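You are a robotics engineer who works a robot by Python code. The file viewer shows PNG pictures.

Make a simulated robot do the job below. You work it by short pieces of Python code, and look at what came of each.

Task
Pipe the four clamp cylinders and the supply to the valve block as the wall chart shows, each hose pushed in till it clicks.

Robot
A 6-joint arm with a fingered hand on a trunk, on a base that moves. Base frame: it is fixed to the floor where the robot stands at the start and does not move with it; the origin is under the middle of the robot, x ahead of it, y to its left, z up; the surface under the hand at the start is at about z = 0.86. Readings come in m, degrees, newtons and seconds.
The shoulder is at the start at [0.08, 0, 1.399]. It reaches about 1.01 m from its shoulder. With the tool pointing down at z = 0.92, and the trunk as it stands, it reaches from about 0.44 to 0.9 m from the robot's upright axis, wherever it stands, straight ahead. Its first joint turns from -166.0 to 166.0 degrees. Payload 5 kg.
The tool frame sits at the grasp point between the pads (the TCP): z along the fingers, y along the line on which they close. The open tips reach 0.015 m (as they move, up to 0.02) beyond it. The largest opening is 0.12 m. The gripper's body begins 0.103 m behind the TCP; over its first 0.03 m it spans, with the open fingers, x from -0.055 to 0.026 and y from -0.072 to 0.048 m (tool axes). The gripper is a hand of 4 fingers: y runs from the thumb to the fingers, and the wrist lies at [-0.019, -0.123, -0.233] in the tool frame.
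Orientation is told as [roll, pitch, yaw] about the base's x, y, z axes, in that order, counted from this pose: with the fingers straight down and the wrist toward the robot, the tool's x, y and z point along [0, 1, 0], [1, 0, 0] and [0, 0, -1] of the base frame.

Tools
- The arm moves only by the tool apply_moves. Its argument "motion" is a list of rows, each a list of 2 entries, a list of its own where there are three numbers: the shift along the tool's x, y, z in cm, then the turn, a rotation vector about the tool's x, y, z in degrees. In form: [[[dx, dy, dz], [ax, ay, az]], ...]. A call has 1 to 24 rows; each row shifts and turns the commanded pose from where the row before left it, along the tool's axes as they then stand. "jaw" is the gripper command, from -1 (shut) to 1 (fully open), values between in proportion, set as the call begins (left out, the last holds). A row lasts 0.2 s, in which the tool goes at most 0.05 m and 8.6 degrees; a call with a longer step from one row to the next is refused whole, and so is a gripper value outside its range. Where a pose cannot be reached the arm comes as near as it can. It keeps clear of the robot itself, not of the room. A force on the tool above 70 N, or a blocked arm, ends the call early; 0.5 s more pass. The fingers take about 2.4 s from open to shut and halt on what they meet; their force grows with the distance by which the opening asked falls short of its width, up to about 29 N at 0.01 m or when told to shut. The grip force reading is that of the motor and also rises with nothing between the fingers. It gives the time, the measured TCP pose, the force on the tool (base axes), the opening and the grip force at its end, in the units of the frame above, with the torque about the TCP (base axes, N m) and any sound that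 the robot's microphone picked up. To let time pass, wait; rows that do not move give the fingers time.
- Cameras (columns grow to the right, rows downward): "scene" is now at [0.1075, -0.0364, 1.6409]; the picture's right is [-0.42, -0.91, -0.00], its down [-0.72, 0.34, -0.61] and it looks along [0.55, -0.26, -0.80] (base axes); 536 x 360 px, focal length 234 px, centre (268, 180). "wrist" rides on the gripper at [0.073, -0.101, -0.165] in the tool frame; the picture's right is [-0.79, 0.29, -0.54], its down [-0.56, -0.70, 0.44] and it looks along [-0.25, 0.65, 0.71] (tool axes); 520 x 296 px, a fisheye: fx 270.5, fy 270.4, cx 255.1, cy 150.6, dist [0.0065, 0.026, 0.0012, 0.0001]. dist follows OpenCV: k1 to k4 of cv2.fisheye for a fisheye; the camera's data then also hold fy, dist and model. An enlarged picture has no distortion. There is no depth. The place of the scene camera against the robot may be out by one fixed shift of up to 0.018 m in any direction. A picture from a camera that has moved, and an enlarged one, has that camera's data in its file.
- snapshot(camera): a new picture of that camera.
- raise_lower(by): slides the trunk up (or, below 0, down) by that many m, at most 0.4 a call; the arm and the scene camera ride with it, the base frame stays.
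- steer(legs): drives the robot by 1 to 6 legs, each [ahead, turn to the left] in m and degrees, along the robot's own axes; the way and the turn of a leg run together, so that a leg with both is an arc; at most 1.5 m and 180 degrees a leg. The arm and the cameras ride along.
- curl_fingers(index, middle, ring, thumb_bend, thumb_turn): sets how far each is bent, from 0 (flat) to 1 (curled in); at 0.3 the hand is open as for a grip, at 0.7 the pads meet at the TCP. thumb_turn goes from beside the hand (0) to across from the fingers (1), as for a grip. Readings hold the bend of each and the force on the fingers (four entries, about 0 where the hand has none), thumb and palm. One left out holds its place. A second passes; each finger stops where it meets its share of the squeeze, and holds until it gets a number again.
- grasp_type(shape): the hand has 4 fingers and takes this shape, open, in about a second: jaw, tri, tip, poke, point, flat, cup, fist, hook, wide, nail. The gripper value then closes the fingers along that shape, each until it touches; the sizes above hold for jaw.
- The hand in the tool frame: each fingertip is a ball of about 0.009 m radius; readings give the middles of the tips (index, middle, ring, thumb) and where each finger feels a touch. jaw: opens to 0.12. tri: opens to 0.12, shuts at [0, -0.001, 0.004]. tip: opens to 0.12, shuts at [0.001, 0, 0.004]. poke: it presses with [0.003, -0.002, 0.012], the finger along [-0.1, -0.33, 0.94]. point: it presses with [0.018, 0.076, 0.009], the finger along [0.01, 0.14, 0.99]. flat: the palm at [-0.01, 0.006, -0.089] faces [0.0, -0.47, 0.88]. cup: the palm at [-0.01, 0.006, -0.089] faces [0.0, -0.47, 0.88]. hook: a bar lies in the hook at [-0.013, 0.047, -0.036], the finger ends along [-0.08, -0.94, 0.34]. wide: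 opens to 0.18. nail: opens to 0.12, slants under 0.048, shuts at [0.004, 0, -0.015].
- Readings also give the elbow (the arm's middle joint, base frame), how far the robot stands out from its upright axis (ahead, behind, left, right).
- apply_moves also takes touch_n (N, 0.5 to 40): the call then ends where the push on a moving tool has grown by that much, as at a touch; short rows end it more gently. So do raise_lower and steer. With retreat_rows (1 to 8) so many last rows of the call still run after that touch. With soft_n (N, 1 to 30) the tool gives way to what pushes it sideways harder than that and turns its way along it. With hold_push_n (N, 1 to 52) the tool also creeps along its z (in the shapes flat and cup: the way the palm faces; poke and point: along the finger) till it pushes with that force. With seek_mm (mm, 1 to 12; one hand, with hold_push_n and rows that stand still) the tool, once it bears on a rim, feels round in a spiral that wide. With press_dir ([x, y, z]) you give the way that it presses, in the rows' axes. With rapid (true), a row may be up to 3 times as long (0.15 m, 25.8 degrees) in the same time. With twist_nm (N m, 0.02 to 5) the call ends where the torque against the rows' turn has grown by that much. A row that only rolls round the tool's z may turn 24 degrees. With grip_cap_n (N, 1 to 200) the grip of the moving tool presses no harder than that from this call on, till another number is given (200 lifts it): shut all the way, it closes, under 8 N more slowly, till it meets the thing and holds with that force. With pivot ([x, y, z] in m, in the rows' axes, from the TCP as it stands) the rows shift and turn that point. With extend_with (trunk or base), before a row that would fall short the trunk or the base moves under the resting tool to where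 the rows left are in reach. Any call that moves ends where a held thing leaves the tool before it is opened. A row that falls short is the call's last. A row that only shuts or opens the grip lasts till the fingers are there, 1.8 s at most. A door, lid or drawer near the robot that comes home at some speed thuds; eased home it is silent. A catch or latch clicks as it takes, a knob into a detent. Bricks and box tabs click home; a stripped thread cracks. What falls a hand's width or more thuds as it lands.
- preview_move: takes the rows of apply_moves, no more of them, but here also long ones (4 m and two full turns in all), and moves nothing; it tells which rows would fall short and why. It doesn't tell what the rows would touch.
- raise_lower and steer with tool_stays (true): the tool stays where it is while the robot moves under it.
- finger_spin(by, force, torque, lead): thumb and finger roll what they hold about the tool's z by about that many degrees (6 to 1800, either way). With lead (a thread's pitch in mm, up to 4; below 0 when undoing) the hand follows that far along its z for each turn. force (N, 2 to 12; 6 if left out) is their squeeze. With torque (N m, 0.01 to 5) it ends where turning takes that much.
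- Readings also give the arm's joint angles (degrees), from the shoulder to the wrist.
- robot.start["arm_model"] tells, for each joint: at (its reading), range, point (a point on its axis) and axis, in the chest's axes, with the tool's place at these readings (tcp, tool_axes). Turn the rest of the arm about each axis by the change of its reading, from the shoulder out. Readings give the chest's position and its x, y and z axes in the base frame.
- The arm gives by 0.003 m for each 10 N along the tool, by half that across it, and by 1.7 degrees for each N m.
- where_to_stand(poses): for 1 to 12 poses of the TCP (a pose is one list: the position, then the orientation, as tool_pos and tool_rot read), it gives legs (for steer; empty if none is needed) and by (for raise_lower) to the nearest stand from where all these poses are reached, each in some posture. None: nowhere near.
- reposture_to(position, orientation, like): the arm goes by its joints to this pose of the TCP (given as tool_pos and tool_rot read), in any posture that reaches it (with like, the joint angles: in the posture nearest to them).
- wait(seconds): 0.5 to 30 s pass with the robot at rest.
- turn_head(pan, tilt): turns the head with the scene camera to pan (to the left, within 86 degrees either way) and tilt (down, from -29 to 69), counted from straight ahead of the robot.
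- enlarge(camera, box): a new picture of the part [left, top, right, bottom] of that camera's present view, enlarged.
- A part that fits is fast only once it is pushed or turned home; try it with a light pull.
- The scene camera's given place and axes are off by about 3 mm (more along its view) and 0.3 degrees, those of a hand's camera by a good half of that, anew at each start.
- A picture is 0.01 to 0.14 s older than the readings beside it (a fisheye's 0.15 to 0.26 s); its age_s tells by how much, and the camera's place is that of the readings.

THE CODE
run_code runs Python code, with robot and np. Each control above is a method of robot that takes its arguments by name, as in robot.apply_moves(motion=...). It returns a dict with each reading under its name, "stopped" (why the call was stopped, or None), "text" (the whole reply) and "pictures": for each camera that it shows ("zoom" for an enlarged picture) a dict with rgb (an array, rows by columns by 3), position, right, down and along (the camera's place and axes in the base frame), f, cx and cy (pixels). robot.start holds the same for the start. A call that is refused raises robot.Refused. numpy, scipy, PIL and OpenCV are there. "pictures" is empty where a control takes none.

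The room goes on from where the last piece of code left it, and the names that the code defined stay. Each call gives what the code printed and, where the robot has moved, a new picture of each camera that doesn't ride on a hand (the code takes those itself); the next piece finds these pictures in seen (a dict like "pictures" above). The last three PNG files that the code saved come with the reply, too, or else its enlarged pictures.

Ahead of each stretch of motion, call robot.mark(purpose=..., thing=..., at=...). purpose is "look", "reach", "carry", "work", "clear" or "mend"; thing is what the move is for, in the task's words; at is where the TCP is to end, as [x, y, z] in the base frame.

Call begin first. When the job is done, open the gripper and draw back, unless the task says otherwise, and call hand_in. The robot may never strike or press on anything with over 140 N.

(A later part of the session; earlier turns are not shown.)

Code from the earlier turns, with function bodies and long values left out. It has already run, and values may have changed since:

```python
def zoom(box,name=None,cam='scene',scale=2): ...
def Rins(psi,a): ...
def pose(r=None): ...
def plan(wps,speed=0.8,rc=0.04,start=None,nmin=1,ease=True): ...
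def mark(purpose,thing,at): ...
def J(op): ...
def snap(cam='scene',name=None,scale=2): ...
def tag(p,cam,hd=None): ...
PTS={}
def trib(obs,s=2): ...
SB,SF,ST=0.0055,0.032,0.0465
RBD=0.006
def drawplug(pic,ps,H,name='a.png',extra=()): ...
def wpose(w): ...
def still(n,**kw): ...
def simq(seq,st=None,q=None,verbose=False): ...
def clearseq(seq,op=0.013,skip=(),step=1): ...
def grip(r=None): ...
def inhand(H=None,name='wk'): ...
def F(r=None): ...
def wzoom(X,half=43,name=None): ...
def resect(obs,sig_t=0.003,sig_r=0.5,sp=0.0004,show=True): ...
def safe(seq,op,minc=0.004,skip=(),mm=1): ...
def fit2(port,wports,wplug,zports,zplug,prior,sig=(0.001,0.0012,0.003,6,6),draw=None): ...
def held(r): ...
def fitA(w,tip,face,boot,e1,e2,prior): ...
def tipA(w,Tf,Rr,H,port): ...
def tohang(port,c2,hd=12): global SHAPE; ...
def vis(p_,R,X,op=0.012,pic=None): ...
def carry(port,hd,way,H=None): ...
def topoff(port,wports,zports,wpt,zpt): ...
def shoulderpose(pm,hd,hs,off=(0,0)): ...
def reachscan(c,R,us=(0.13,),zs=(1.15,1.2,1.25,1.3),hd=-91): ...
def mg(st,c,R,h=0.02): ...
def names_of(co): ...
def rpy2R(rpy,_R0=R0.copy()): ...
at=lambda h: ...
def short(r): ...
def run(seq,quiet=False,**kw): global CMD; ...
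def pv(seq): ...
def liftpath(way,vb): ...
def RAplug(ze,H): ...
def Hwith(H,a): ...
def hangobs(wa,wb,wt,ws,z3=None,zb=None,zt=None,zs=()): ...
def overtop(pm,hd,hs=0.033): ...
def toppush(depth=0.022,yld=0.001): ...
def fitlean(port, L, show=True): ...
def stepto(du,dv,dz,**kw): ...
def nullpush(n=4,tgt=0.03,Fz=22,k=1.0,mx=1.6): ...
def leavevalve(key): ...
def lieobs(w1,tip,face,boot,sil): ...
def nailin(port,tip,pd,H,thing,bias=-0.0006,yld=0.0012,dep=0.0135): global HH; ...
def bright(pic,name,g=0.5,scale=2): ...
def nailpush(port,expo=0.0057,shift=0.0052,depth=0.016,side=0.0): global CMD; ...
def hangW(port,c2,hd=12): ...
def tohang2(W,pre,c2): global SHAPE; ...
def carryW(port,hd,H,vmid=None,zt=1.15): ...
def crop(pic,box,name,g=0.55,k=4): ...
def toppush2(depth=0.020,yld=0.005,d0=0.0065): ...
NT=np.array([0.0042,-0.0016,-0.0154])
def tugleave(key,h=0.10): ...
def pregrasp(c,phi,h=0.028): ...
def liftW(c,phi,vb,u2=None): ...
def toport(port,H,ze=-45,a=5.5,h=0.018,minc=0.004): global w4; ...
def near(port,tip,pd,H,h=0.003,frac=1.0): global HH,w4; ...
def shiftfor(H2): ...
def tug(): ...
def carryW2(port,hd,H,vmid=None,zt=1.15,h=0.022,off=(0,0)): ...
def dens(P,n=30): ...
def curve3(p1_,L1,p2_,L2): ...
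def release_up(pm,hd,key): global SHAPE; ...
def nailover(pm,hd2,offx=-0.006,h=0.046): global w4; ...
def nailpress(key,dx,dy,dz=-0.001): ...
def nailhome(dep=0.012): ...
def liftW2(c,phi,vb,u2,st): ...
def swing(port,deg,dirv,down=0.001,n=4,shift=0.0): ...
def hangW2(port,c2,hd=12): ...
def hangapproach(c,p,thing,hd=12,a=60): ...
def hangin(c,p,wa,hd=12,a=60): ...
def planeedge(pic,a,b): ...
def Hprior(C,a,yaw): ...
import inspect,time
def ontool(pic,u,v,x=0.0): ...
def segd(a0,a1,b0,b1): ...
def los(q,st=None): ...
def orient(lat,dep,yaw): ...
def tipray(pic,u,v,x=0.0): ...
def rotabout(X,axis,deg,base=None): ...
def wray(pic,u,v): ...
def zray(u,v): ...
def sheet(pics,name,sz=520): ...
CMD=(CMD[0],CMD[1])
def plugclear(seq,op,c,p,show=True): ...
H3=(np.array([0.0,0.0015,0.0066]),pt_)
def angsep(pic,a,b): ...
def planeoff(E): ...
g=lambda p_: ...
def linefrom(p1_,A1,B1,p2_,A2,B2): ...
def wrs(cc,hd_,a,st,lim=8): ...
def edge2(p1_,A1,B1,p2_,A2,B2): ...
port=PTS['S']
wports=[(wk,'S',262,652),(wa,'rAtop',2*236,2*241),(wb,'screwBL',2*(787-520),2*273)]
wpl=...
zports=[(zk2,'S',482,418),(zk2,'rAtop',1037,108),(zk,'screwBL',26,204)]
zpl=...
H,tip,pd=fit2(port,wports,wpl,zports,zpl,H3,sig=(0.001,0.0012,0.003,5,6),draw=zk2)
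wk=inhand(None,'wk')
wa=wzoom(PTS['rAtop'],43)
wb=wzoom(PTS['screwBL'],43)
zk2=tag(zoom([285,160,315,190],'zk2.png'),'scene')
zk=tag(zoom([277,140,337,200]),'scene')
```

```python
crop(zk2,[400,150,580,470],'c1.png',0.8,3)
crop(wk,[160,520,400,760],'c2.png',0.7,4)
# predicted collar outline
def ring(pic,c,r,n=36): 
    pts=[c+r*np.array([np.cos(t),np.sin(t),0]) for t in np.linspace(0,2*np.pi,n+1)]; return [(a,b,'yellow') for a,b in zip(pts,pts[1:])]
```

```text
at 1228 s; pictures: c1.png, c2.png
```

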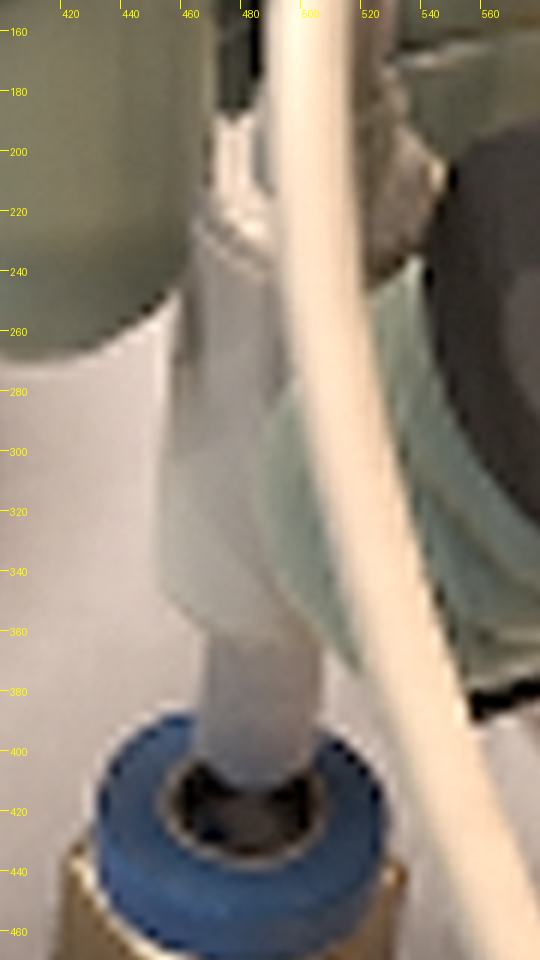

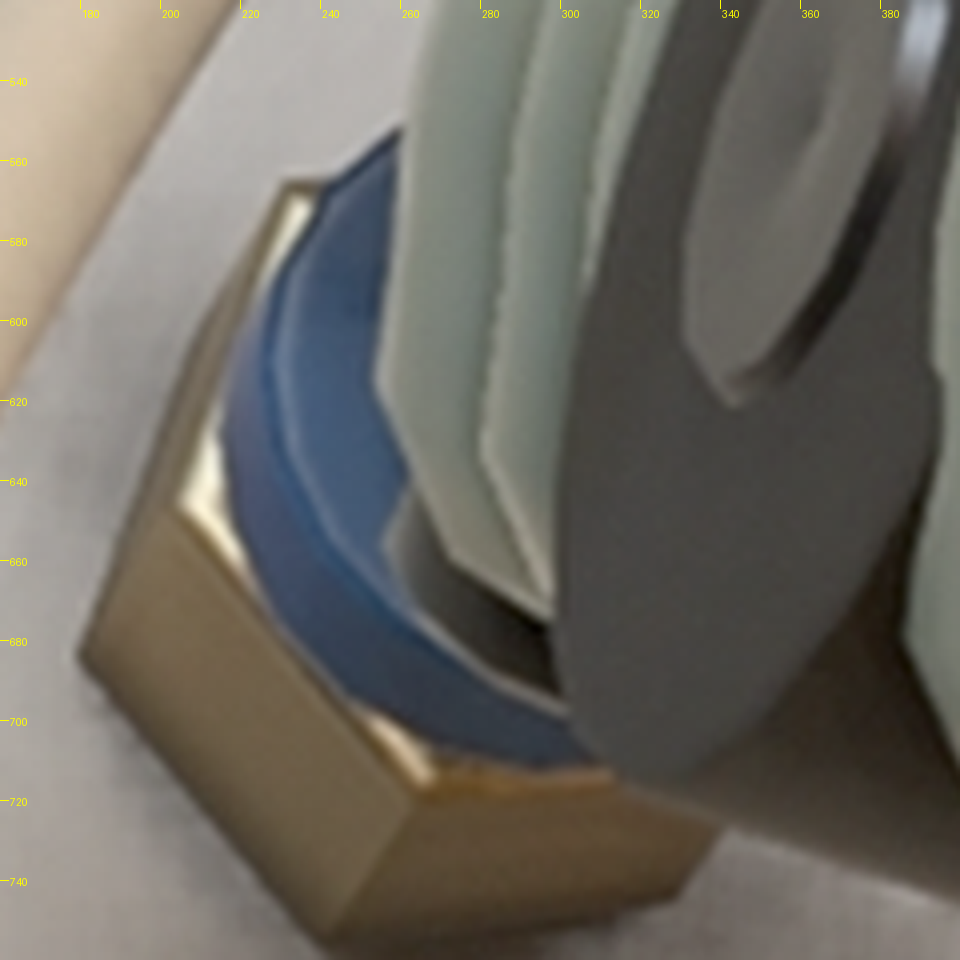

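```python
wports=[(wk,'S',303,620),(wa,'rAtop',2*226,2*240),(wb,'screwBL',2*(787-520),2*271)]
wpl=[(wk,'pt',500,326,0.0),(wk,'pt',465,373,0.0068),(wk,'sil',389,345,RBD),(wk,'sil',361,393,RBD),(wk,'sil',331,447,RBD)]
zports=[(zk2,'S',481.5,418),(zk2,'rAtop',1037,108),(zk,'screwBL',26,204)]
zpl=[(zk2,'pt',485,398,ST-0.0005),(zk2,'pt',512,174,0.0),(zk2,'pt',493,337,SF-0.0003),(zk2,'sil',462,235,RBD),(zk2,'sil',452,330,RBD),(zk2,'sil',467,380,0.00285),(zk2,'sil',506.5,380,0.00285)]
H2_,tip,pd=fit2(port,wports,wpl,zports,zpl,H,sig=(0.0007,0.0007,0.0012,3,3),draw=zk2)
drawplug(wk,wpose(wk),H2_,'wko.png'); print(pose()[0],CMD[0])
```

```text
cam shift mm [1.1 0.1 3. ] sd [0.8 1.4 1.3] rot deg [ 0.14  0.22 -0.06] res [0.4 0.3 0.1]
cam shift mm [0.2 1.  1. ] sd [1.2 1.5 1.5] rot deg [-0.    0.14  0.17] res [0.3 0.3 0.3]
C [-0.0004  0.0027  0.0082] a 74.8 yaw -5.4 maxres 1.2 tip-port [-0.1 -0.4  2.8] sd [0.5 0.4 0.5] dir [-0.0248  0.0038 -0.9997]
[ 0.6777 -0.4783  0.9598] [ 0.6775 -0.4775  0.9575]
at 1228 s; pictures: zko.png, wko.png
```

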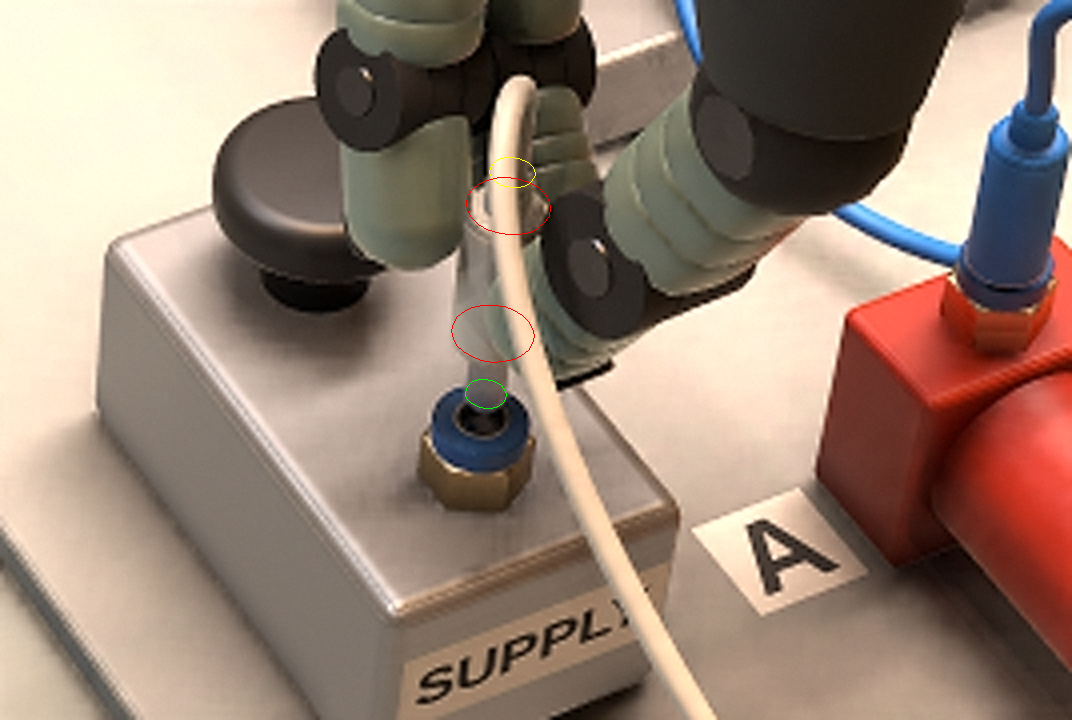

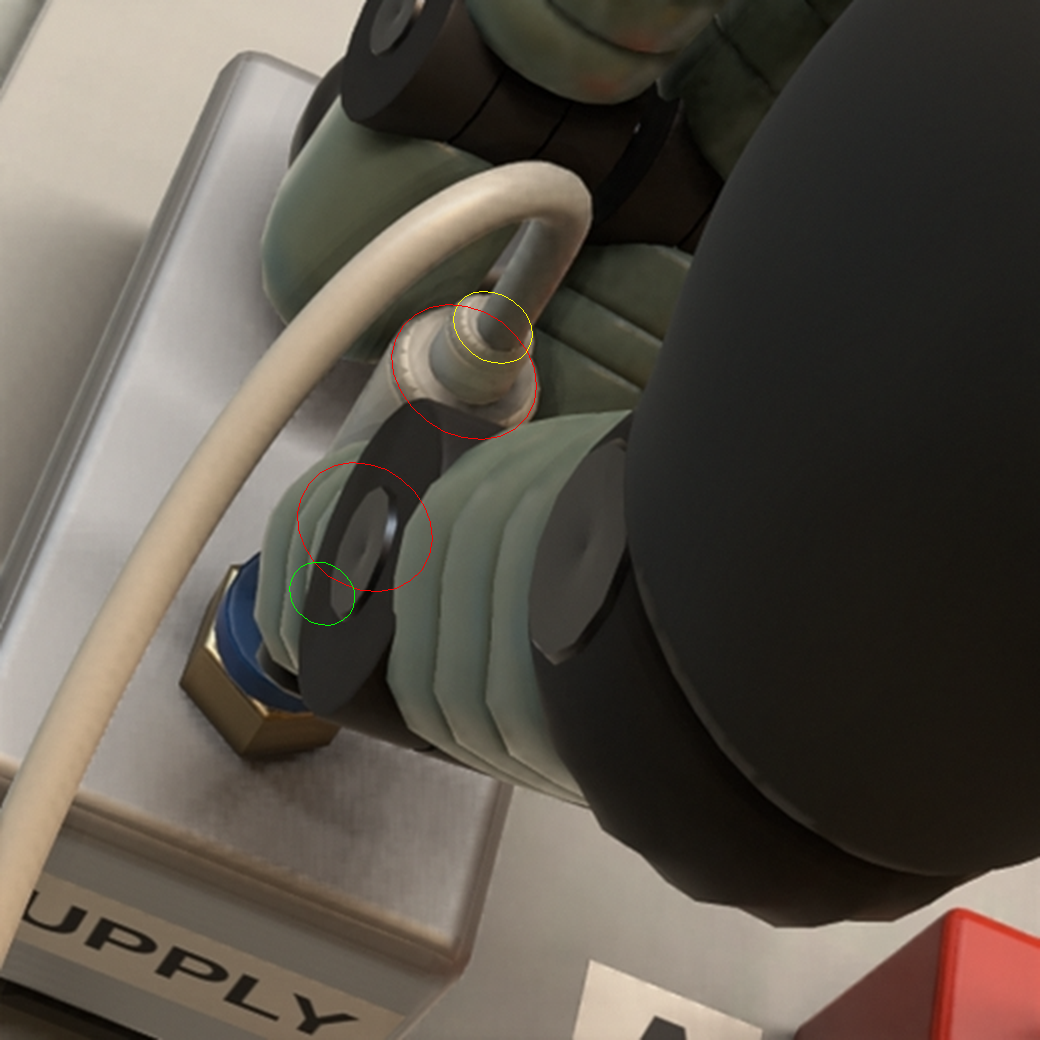

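```python
H=H2_
mark('work','white hose end into the SUPPLY port',CMD[0]+[0,0,-0.014])
p0=CMD[0]+np.array([0.0001,0.0003,0]); R=CMD[1]; za=pose()[0][2]
seq=[(p0+[0,0,-d],R) for d in (0.0015,0.003,0.0045,0.006,0.0075,0.0075)]
safe(seq,0.008,minc=0.003)
r=run(seq,touch_n=4); grip(r); print('desc',za-pose()[0][2]); time.sleep(0.3)
wk=inhand(H,'wk'); zk2=tag(zoom([285,160,315,190],'zk2.png'),'scene')
```

```text
{'n': 6, 'margin': 13.3, 'err': 0.0, 'step': 0.2, 'elbowz': 1.088, 'wristz': 1.166, 'wall': 0.574, 'q': array([ -44.3,   39.5,   88.8,   38.2, -101.1,  -22.3])}
  min clearance 13 mm mtip-Sfit at row 4 of 6
t 1229.0 p [ 0.6773 -0.4773  0.9515] F [0.1 0.2 3.7] grip 3.6 q [ -44.2   39.4   89.2   38.1 -101.2  -22.3] stop: None []
  err mm [-0.3 -0.2  1.5] deg 0.41
  t 1229.0 open 4.5 ff 1.4 2.5 2.9 palm 0.1 grip 3.6 | [10.4 12.9  5.6] d [-4.5 -5.9 -2.4] | [-11.6  11.    5. ] d [ 7.1 -3.6  3.7] | [ -0.3 -10.8   3.4] d [2.  7.1 1.9]  []
desc 0.008299999999999974
at 1229 s; pictures: scene, wk.png, wko.png, zk2.png
```

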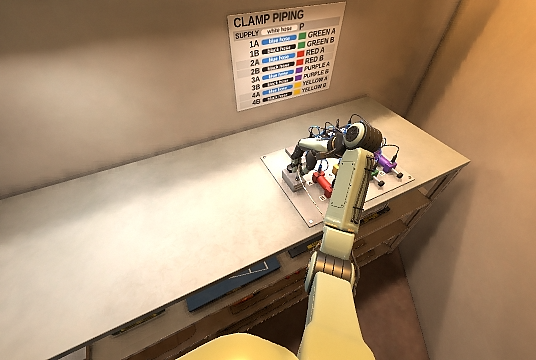

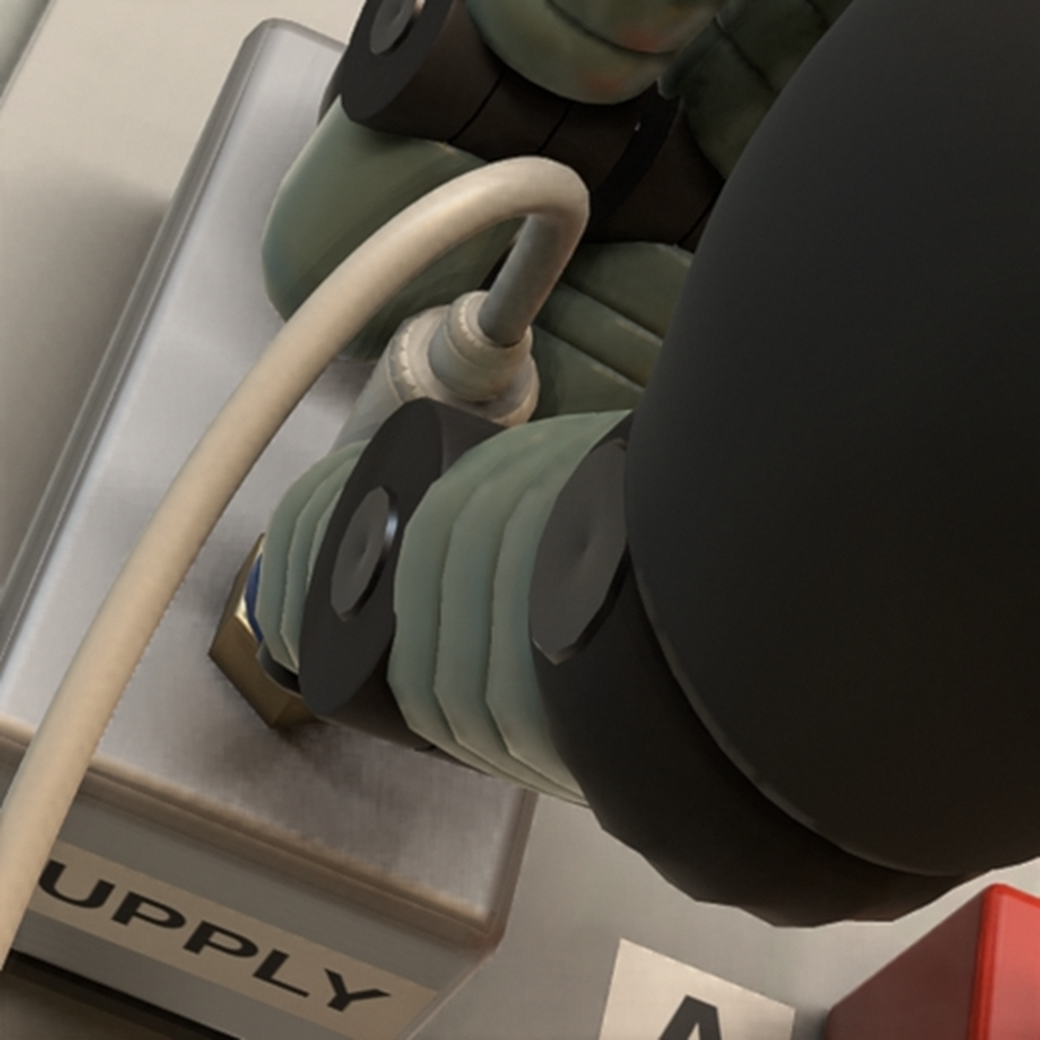

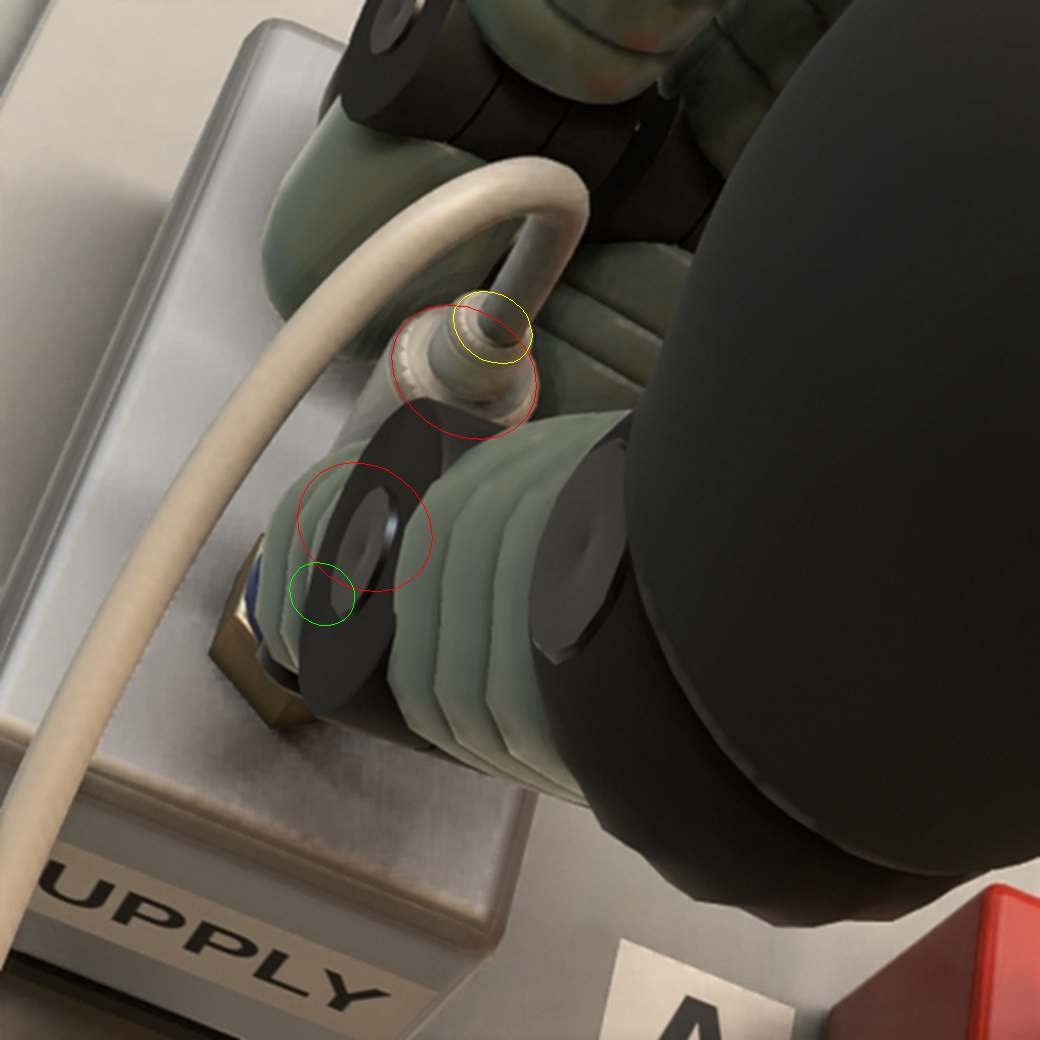

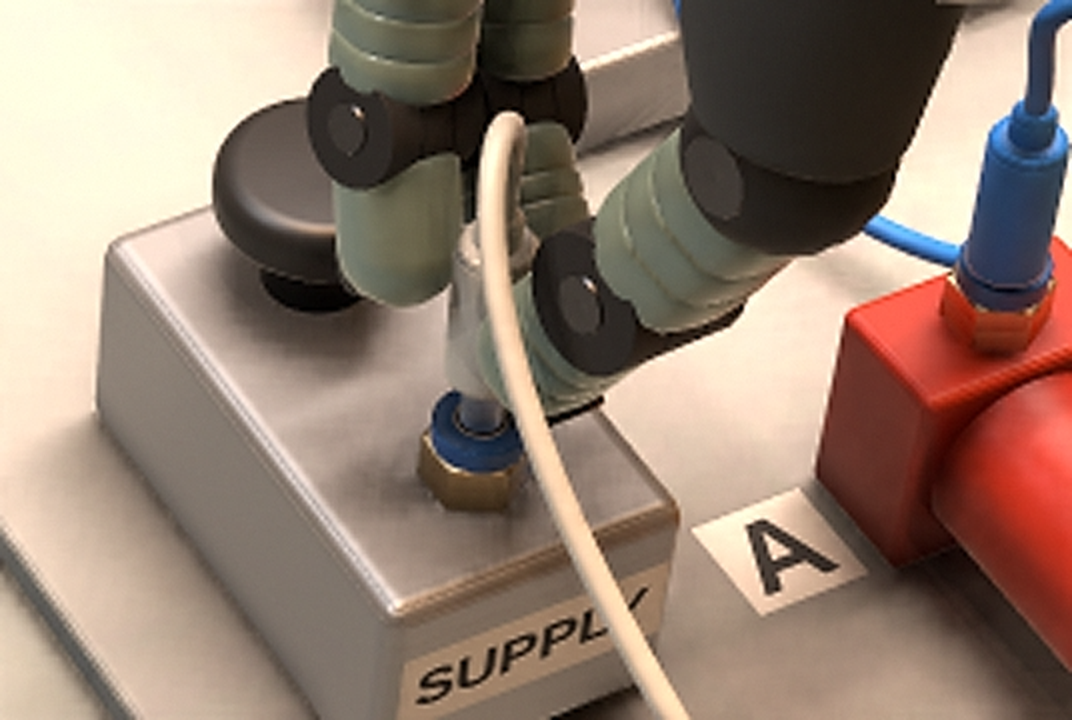

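```python
p0=CMD[0].copy(); R=CMD[1]; za=pose()[0][2]
seq=[(p0+[0,0,-d],R) for d in (0,0,0,0.0015,0.003,0.0045,0.006,0.0075,0.009,0.0105,0.012,0.012)]
r=run(seq,jaw=-1,grip_cap_n=10,touch_n=13); grip(r); print('desc',za-pose()[0][2]); print(r['text'][:700])
r=still(2,jaw=J(0.005)); grip(r); print(F(r),za-pose()[0][2])
time.sleep(0.3)
wk=inhand(H,'wk'); zk2=tag(zoom([285,160,315,190],'zk2.png'),'scene')
```

```text
t 1231.6 p [ 0.6771 -0.4774  0.9441] F [-0.3 -2.6 12.1] grip 10.4 q [ -44.1   38.8   88.9   38.  -100.   -23.1] stop: None []
  err mm [-0.5 -0.2  6.1] deg 0.78
  t 1231.6 open 4.6 ff 5.6 10.2 10.1 palm 0.0 grip 10.4 | [11.  11.9  4.2] d [-3.9 -3.9 -1.2] | [-11.4   9.6   3.8] d [ 5.6 -3.3  8.6] | [-1.3 -9.9  3.2] d [1.9 7.7 1.2]  []
desc 0.007399999999999962
time_s: 1231.6
tool_pos: [0.4395, -0.7023, 0.9441]
tool_rot: [14.8, -4.7, -25.1]
ft_force: [-1.3, -2.3, 12.1]
wrist_torque: [-0.06, -0.04, -0.03]
opening: 0.0046
gripper_force: 10.4
shape: tri
bend: [0.68, 0.69, 1.0, 0.69, 1.0]
finger forces: [5.6, 10.2, 0.1, 0.0, 10.1, 0.0]
fingertips: [[0.011, 0.0119, 0.0042], [-0.0114, 0.0096, 0.0038], [-0.0329, -0.0052, -0.0769], [-0.0013, -0.0099, 0.0032]]
touch: [[0.0071, 0.008, 0.003], [-0.0058, 0.0063, 0.0124], -, [0.0006, -0.0022, 0.0044]]
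joint angles: [-44.1, 38.8, 0.0, 88.9, 38.0, -100.0, -23.1]
elbow: [0.1749, -0.4418, 0.9794]
joints allow a turn about the tool's z of: [80.0, -60.0]
trunk travel left (down, up): [-0.549, 0.291]
robot x, y, headi
  t 1233.4 open 4.6 ff 0.7 0.3 1.0 palm 0.0 grip 0.1 | [12.2 12.5  5.8] d [-5.3 -5.4 -2.5] | [-11.   10.8   5.4] d [ 5.9 -4.3  0.7] | [  0.  -11.9   4.6] d [1.7 9.3 0.8]  []
[-0.6 -0.3  1. ] 0.006299999999999972
at 1233 s; pictures: scene, wk.png, wko.png, zk2.png
```

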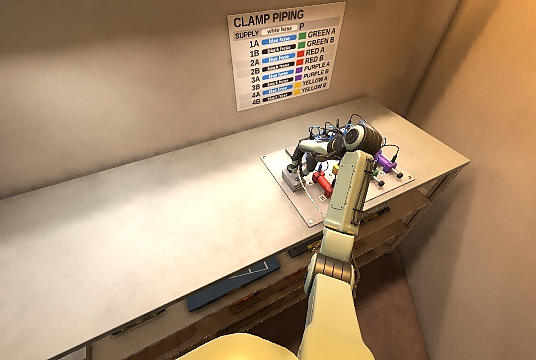

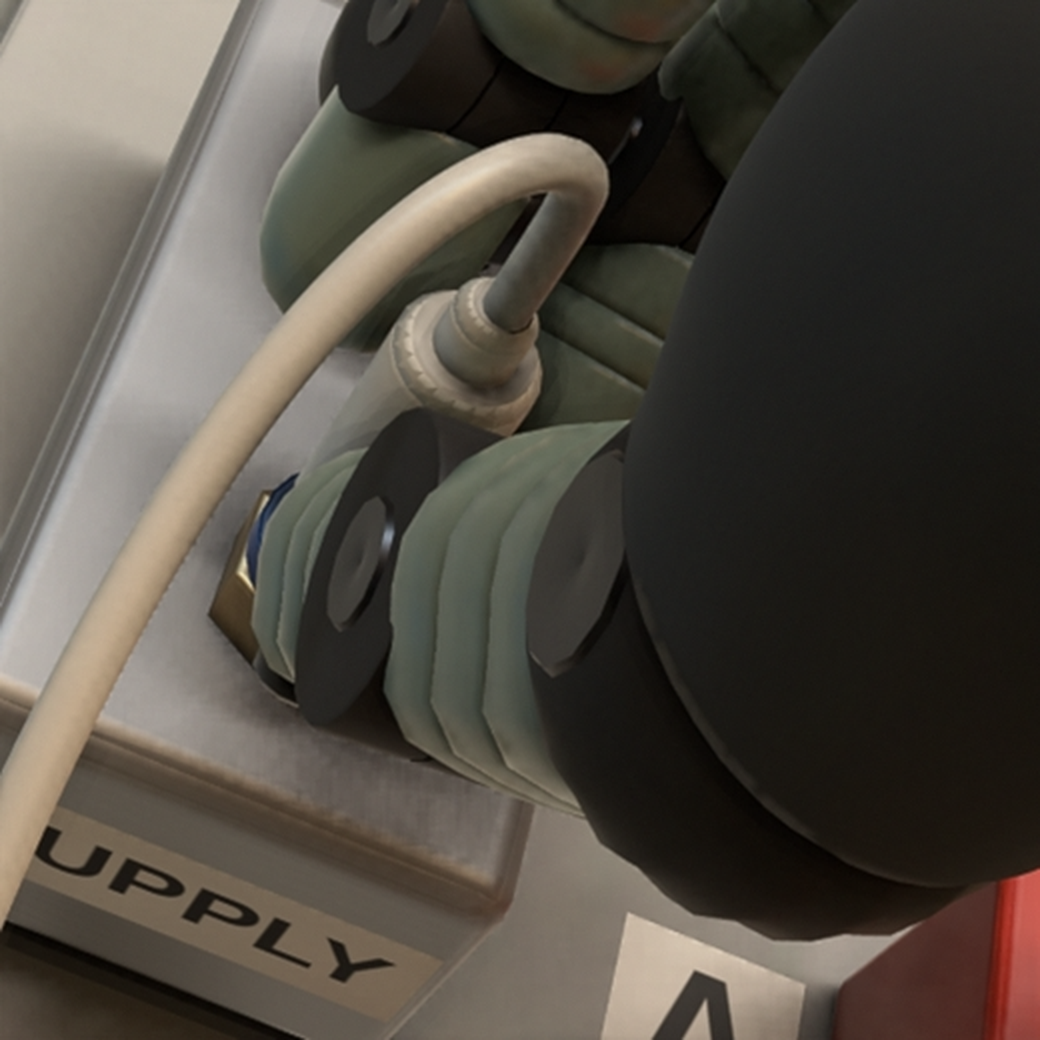

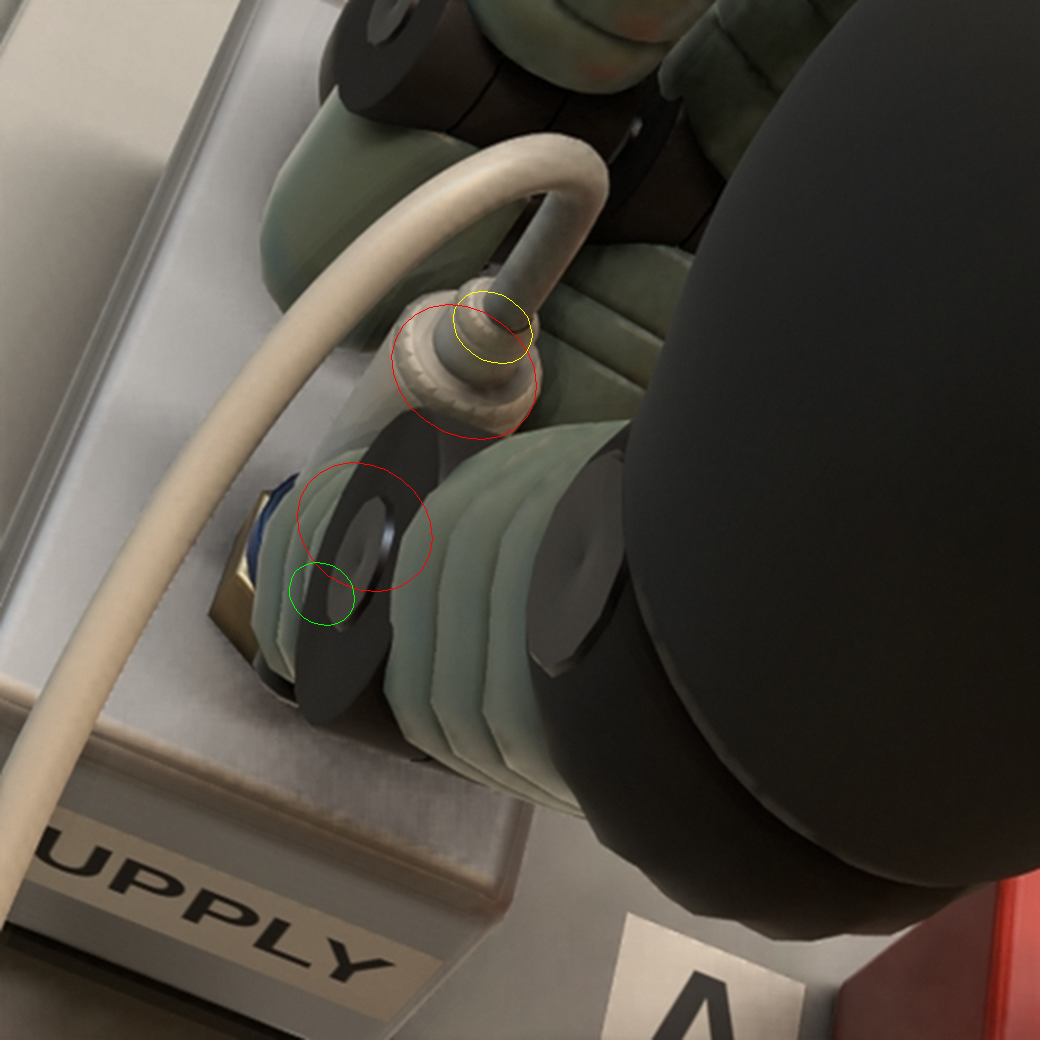

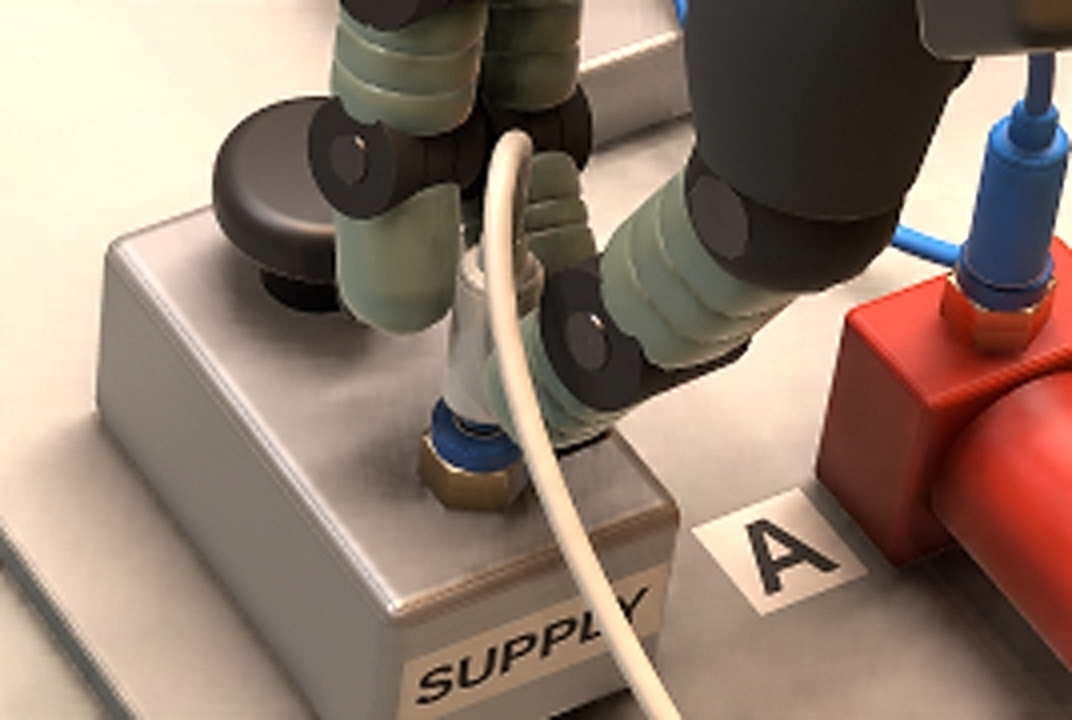

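```python
CMD=pose(); p0=CMD[0].copy(); R=CMD[1]; za=p0[2]
print(clearseq([(p0+[0,0,-d],R) for d in (0,0.003,0.006)],0.008,('Sfit',)))
seq=[(p0+[0,0,-d],R) for d in (0,0,0,0.002,0.004,0.006,0.008,0.0095,0.011,0.0125,0.0125)]
r=run(seq,jaw=-1,grip_cap_n=14,touch_n=19); grip(r); print('desc',za-pose()[0][2]); print([l for l in r['text'].split('\n') if 'click' in l or 'sound' in l or 'heard' in l])
r=still(2,jaw=J(0.005)); grip(r); print(F(r),za-pose()[0][2]); CMD=pose()
time.sleep(0.3)
wk=inhand(None,'wk'); zk2=tag(zoom([285,160,315,190],'zk2.png'),'scene')
```

```text
min clearance 5 mm mtip-Sfit at row 2 of 3
0.005020906144444413
t 1235.9 p [ 0.6747 -0.4797  0.9367] F [-7.8 -1.  15.2] grip 13.4 q [-43.9  38.2  88.2  38.2 -99.4 -24.3] stop: None []
  err mm [-3.1 -1.9  4. ] deg 0.51
  t 1235.9 open 3.3 ff 9.4 8.0 15.1 palm 0.1 grip 13.4 | [11.5 11.9  5.4] d [-4.2 -1.9 -3.3] | [-12.5   2.1   0.8] d [7.7 2.3 2.3] | [ 1.5 -6.   2.1] d [-0.2  6.3  1.2]  []
desc 0.008500000000000063
[]
  t 1238.0 open 5.7 ff 3.8 1.6 0.0 palm 0.0 grip 0.0 | [11.9 12.7  4.7] d [-5.8 -3.1 -1.1] | [-11.2  13.4   5. ] d [ 5.8 -5.2  1.1] | [  0.3 -14.4   4.7]  []
[-1.6  0.8  0.2] 0.00880000000000003
at 1238 s; pictures: scene, wk.png, zk2.png
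```

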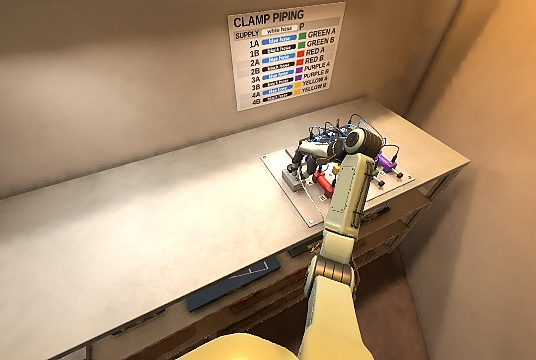

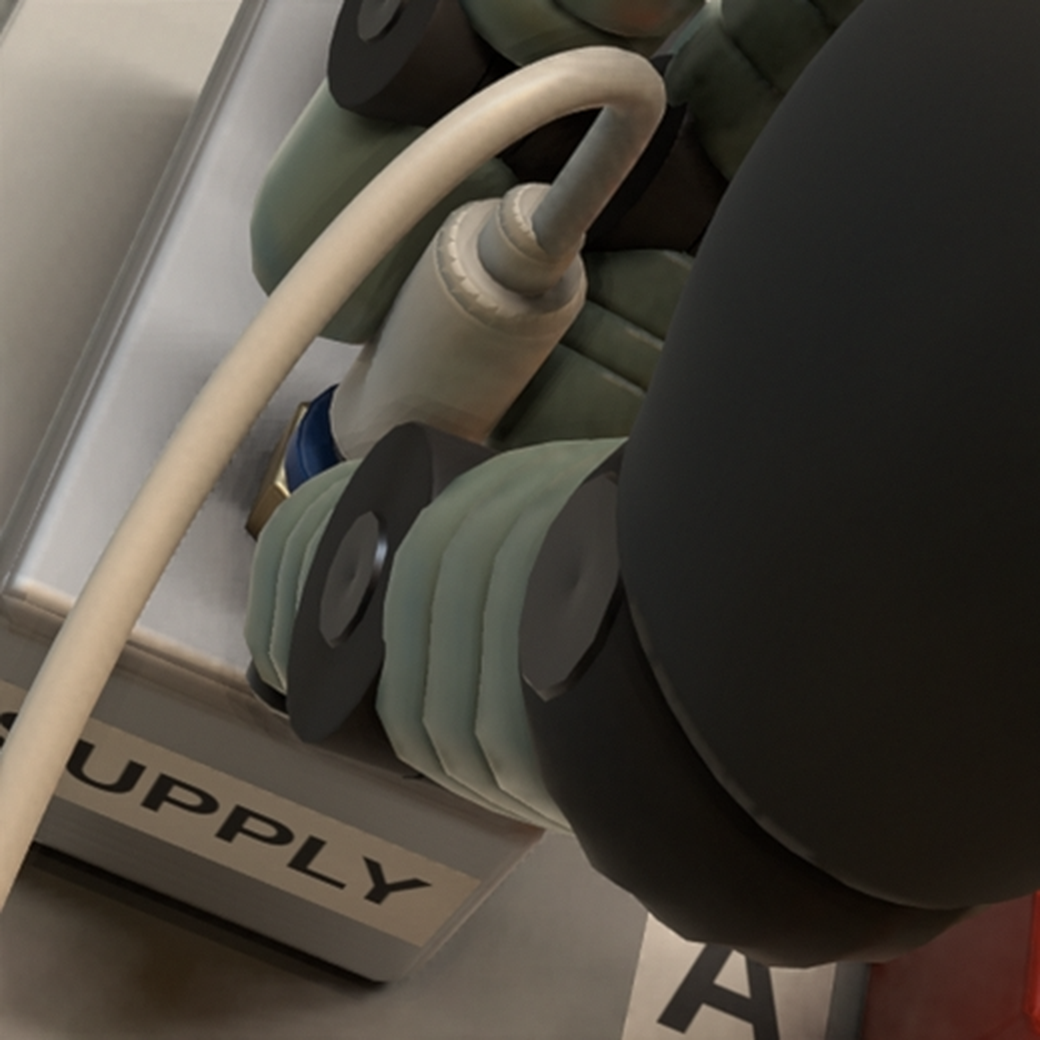

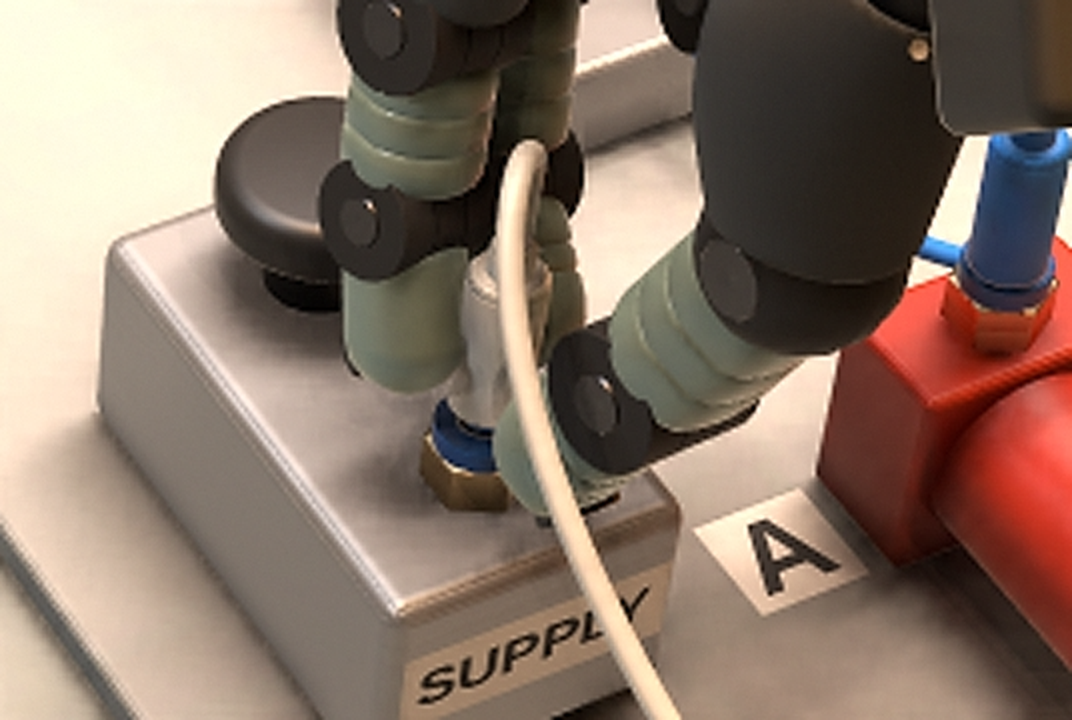

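```python
Tw,_=resect(wports); pm=port-(Tw(port)-port); print('pm',pm,pm-port)
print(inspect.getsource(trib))
X=trib([(wk,552,221),(zk2,521,243)]); print(X)
X=trib([(wk,625,65),(zk2,527,150)]); print('apex',X)
for hd2 in (40,50,60,115,125,135):
    R=Rins(hd2,88); 
    seq=plan([(CMD[0]+[0,0,0.03],CMD[1]),(pm+[0,0,0.105]-R@np.array([0.002,0,0]),R),(pm+[0,0,0.046]-R@NT,R),(pm+[0,0,0.026]-R@NT,R)],speed=0.5,rc=0.01)
    print(hd2,simq(seq),simq(seq[-3:]) if False else '')
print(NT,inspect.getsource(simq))
```

```text
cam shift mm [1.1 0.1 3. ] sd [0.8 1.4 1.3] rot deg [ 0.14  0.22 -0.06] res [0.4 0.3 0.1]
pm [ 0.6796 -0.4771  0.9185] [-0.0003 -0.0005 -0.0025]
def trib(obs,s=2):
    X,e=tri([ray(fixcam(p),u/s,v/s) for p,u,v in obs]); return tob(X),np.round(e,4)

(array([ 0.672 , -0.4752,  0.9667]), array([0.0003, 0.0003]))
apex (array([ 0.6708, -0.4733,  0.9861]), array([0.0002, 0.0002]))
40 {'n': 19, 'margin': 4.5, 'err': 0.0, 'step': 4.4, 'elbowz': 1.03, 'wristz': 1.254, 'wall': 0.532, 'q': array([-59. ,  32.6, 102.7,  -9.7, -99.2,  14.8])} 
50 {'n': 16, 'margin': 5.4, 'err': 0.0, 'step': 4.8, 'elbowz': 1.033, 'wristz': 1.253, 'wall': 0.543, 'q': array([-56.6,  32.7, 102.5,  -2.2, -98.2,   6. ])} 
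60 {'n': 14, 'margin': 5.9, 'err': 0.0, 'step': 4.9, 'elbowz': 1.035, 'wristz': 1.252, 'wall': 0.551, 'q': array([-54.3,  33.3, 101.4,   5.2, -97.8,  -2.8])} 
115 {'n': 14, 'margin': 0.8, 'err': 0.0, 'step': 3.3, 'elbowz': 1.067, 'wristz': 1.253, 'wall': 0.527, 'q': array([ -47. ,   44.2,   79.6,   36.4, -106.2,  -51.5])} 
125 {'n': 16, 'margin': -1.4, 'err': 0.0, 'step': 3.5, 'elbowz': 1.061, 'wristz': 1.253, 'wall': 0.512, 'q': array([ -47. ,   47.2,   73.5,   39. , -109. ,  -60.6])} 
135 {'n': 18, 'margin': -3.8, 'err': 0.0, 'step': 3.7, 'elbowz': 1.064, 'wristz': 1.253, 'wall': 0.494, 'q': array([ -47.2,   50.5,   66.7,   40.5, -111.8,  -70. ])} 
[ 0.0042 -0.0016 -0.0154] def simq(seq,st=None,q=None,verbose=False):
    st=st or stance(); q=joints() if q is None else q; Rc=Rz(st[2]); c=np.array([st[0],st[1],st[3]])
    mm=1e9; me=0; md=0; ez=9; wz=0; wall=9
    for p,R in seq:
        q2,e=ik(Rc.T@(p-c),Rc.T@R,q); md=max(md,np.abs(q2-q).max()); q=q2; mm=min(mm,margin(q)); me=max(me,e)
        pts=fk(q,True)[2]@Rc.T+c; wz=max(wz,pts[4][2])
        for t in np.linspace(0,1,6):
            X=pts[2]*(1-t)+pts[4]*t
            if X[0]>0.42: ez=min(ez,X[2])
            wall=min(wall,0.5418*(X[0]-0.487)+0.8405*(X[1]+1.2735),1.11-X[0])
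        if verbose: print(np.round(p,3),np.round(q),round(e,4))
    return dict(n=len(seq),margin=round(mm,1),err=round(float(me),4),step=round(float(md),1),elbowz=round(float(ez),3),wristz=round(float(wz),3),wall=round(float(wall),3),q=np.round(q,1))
at 1238 s; pictures: none, as the robot has not moved
```

```python
mark('reach','top of the white hose end in SUPPLY',pm+[0,0,0.032])
p1=pose()[0]+np.array([0.002,0,0.0005]); R0_=CMD[1]
r=run([(p1,R0_),(p1+[0.001,-0.001,0.001],R0_),(p1+[0.002,-0.002,0.003],R0_)],jaw=J(0.026),quiet=True); grip(r)
R=Rins(75,86); up=(pm+[0,0,0.105]-R@np.array([0.002,0,0]),R)
seq=plan([(p1+[0.002,-0.009,0.025],R0_),(p1+[0.002,-0.009,0.06],R0_),up],speed=0.5,rc=0.012); safe(seq,0.026,minc=0.004); r=run(seq)
time.sleep(0.3); w4=tag(snap('wrist'),'wrist'); wk=wzoom(pm+[0,0,0.03],55,'wk.png'); zk=tag(zoom([277,140,337,200],'zk.png'),'scene')
```

```text
t 1239.2 open 25.2 ff 0.0 4.5 0.1 palm 0.0 grip 0.1 | [11.8 21.9  5.2] | [-12.1  22.2   5.3] d [ 4.4 19.6 -3. ] | [  0.2 -23.6   5.3]  []
{'n': 9, 'margin': 5.6, 'err': 0.0, 'step': 4.6, 'elbowz': 1.082, 'wristz': 1.255, 'wall': 0.559, 'q': array([ -50.5,   44. ,   99.7,   18.7, -109.4,  -11.7])}
  min clearance 5 mm itip-knob at row 0 of 9
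t 1241.4 p [ 0.6821 -0.479   1.0124] F [ 0.3  0.9 -0.6] grip 0.1 q [ -50.8   43.3   99.    18.2 -108.5  -11.5] stop: None []
  err mm [  3.1   0.  -11. ] deg 0.79
at 1241 s; pictures: scene, wk.png, zk.png
```

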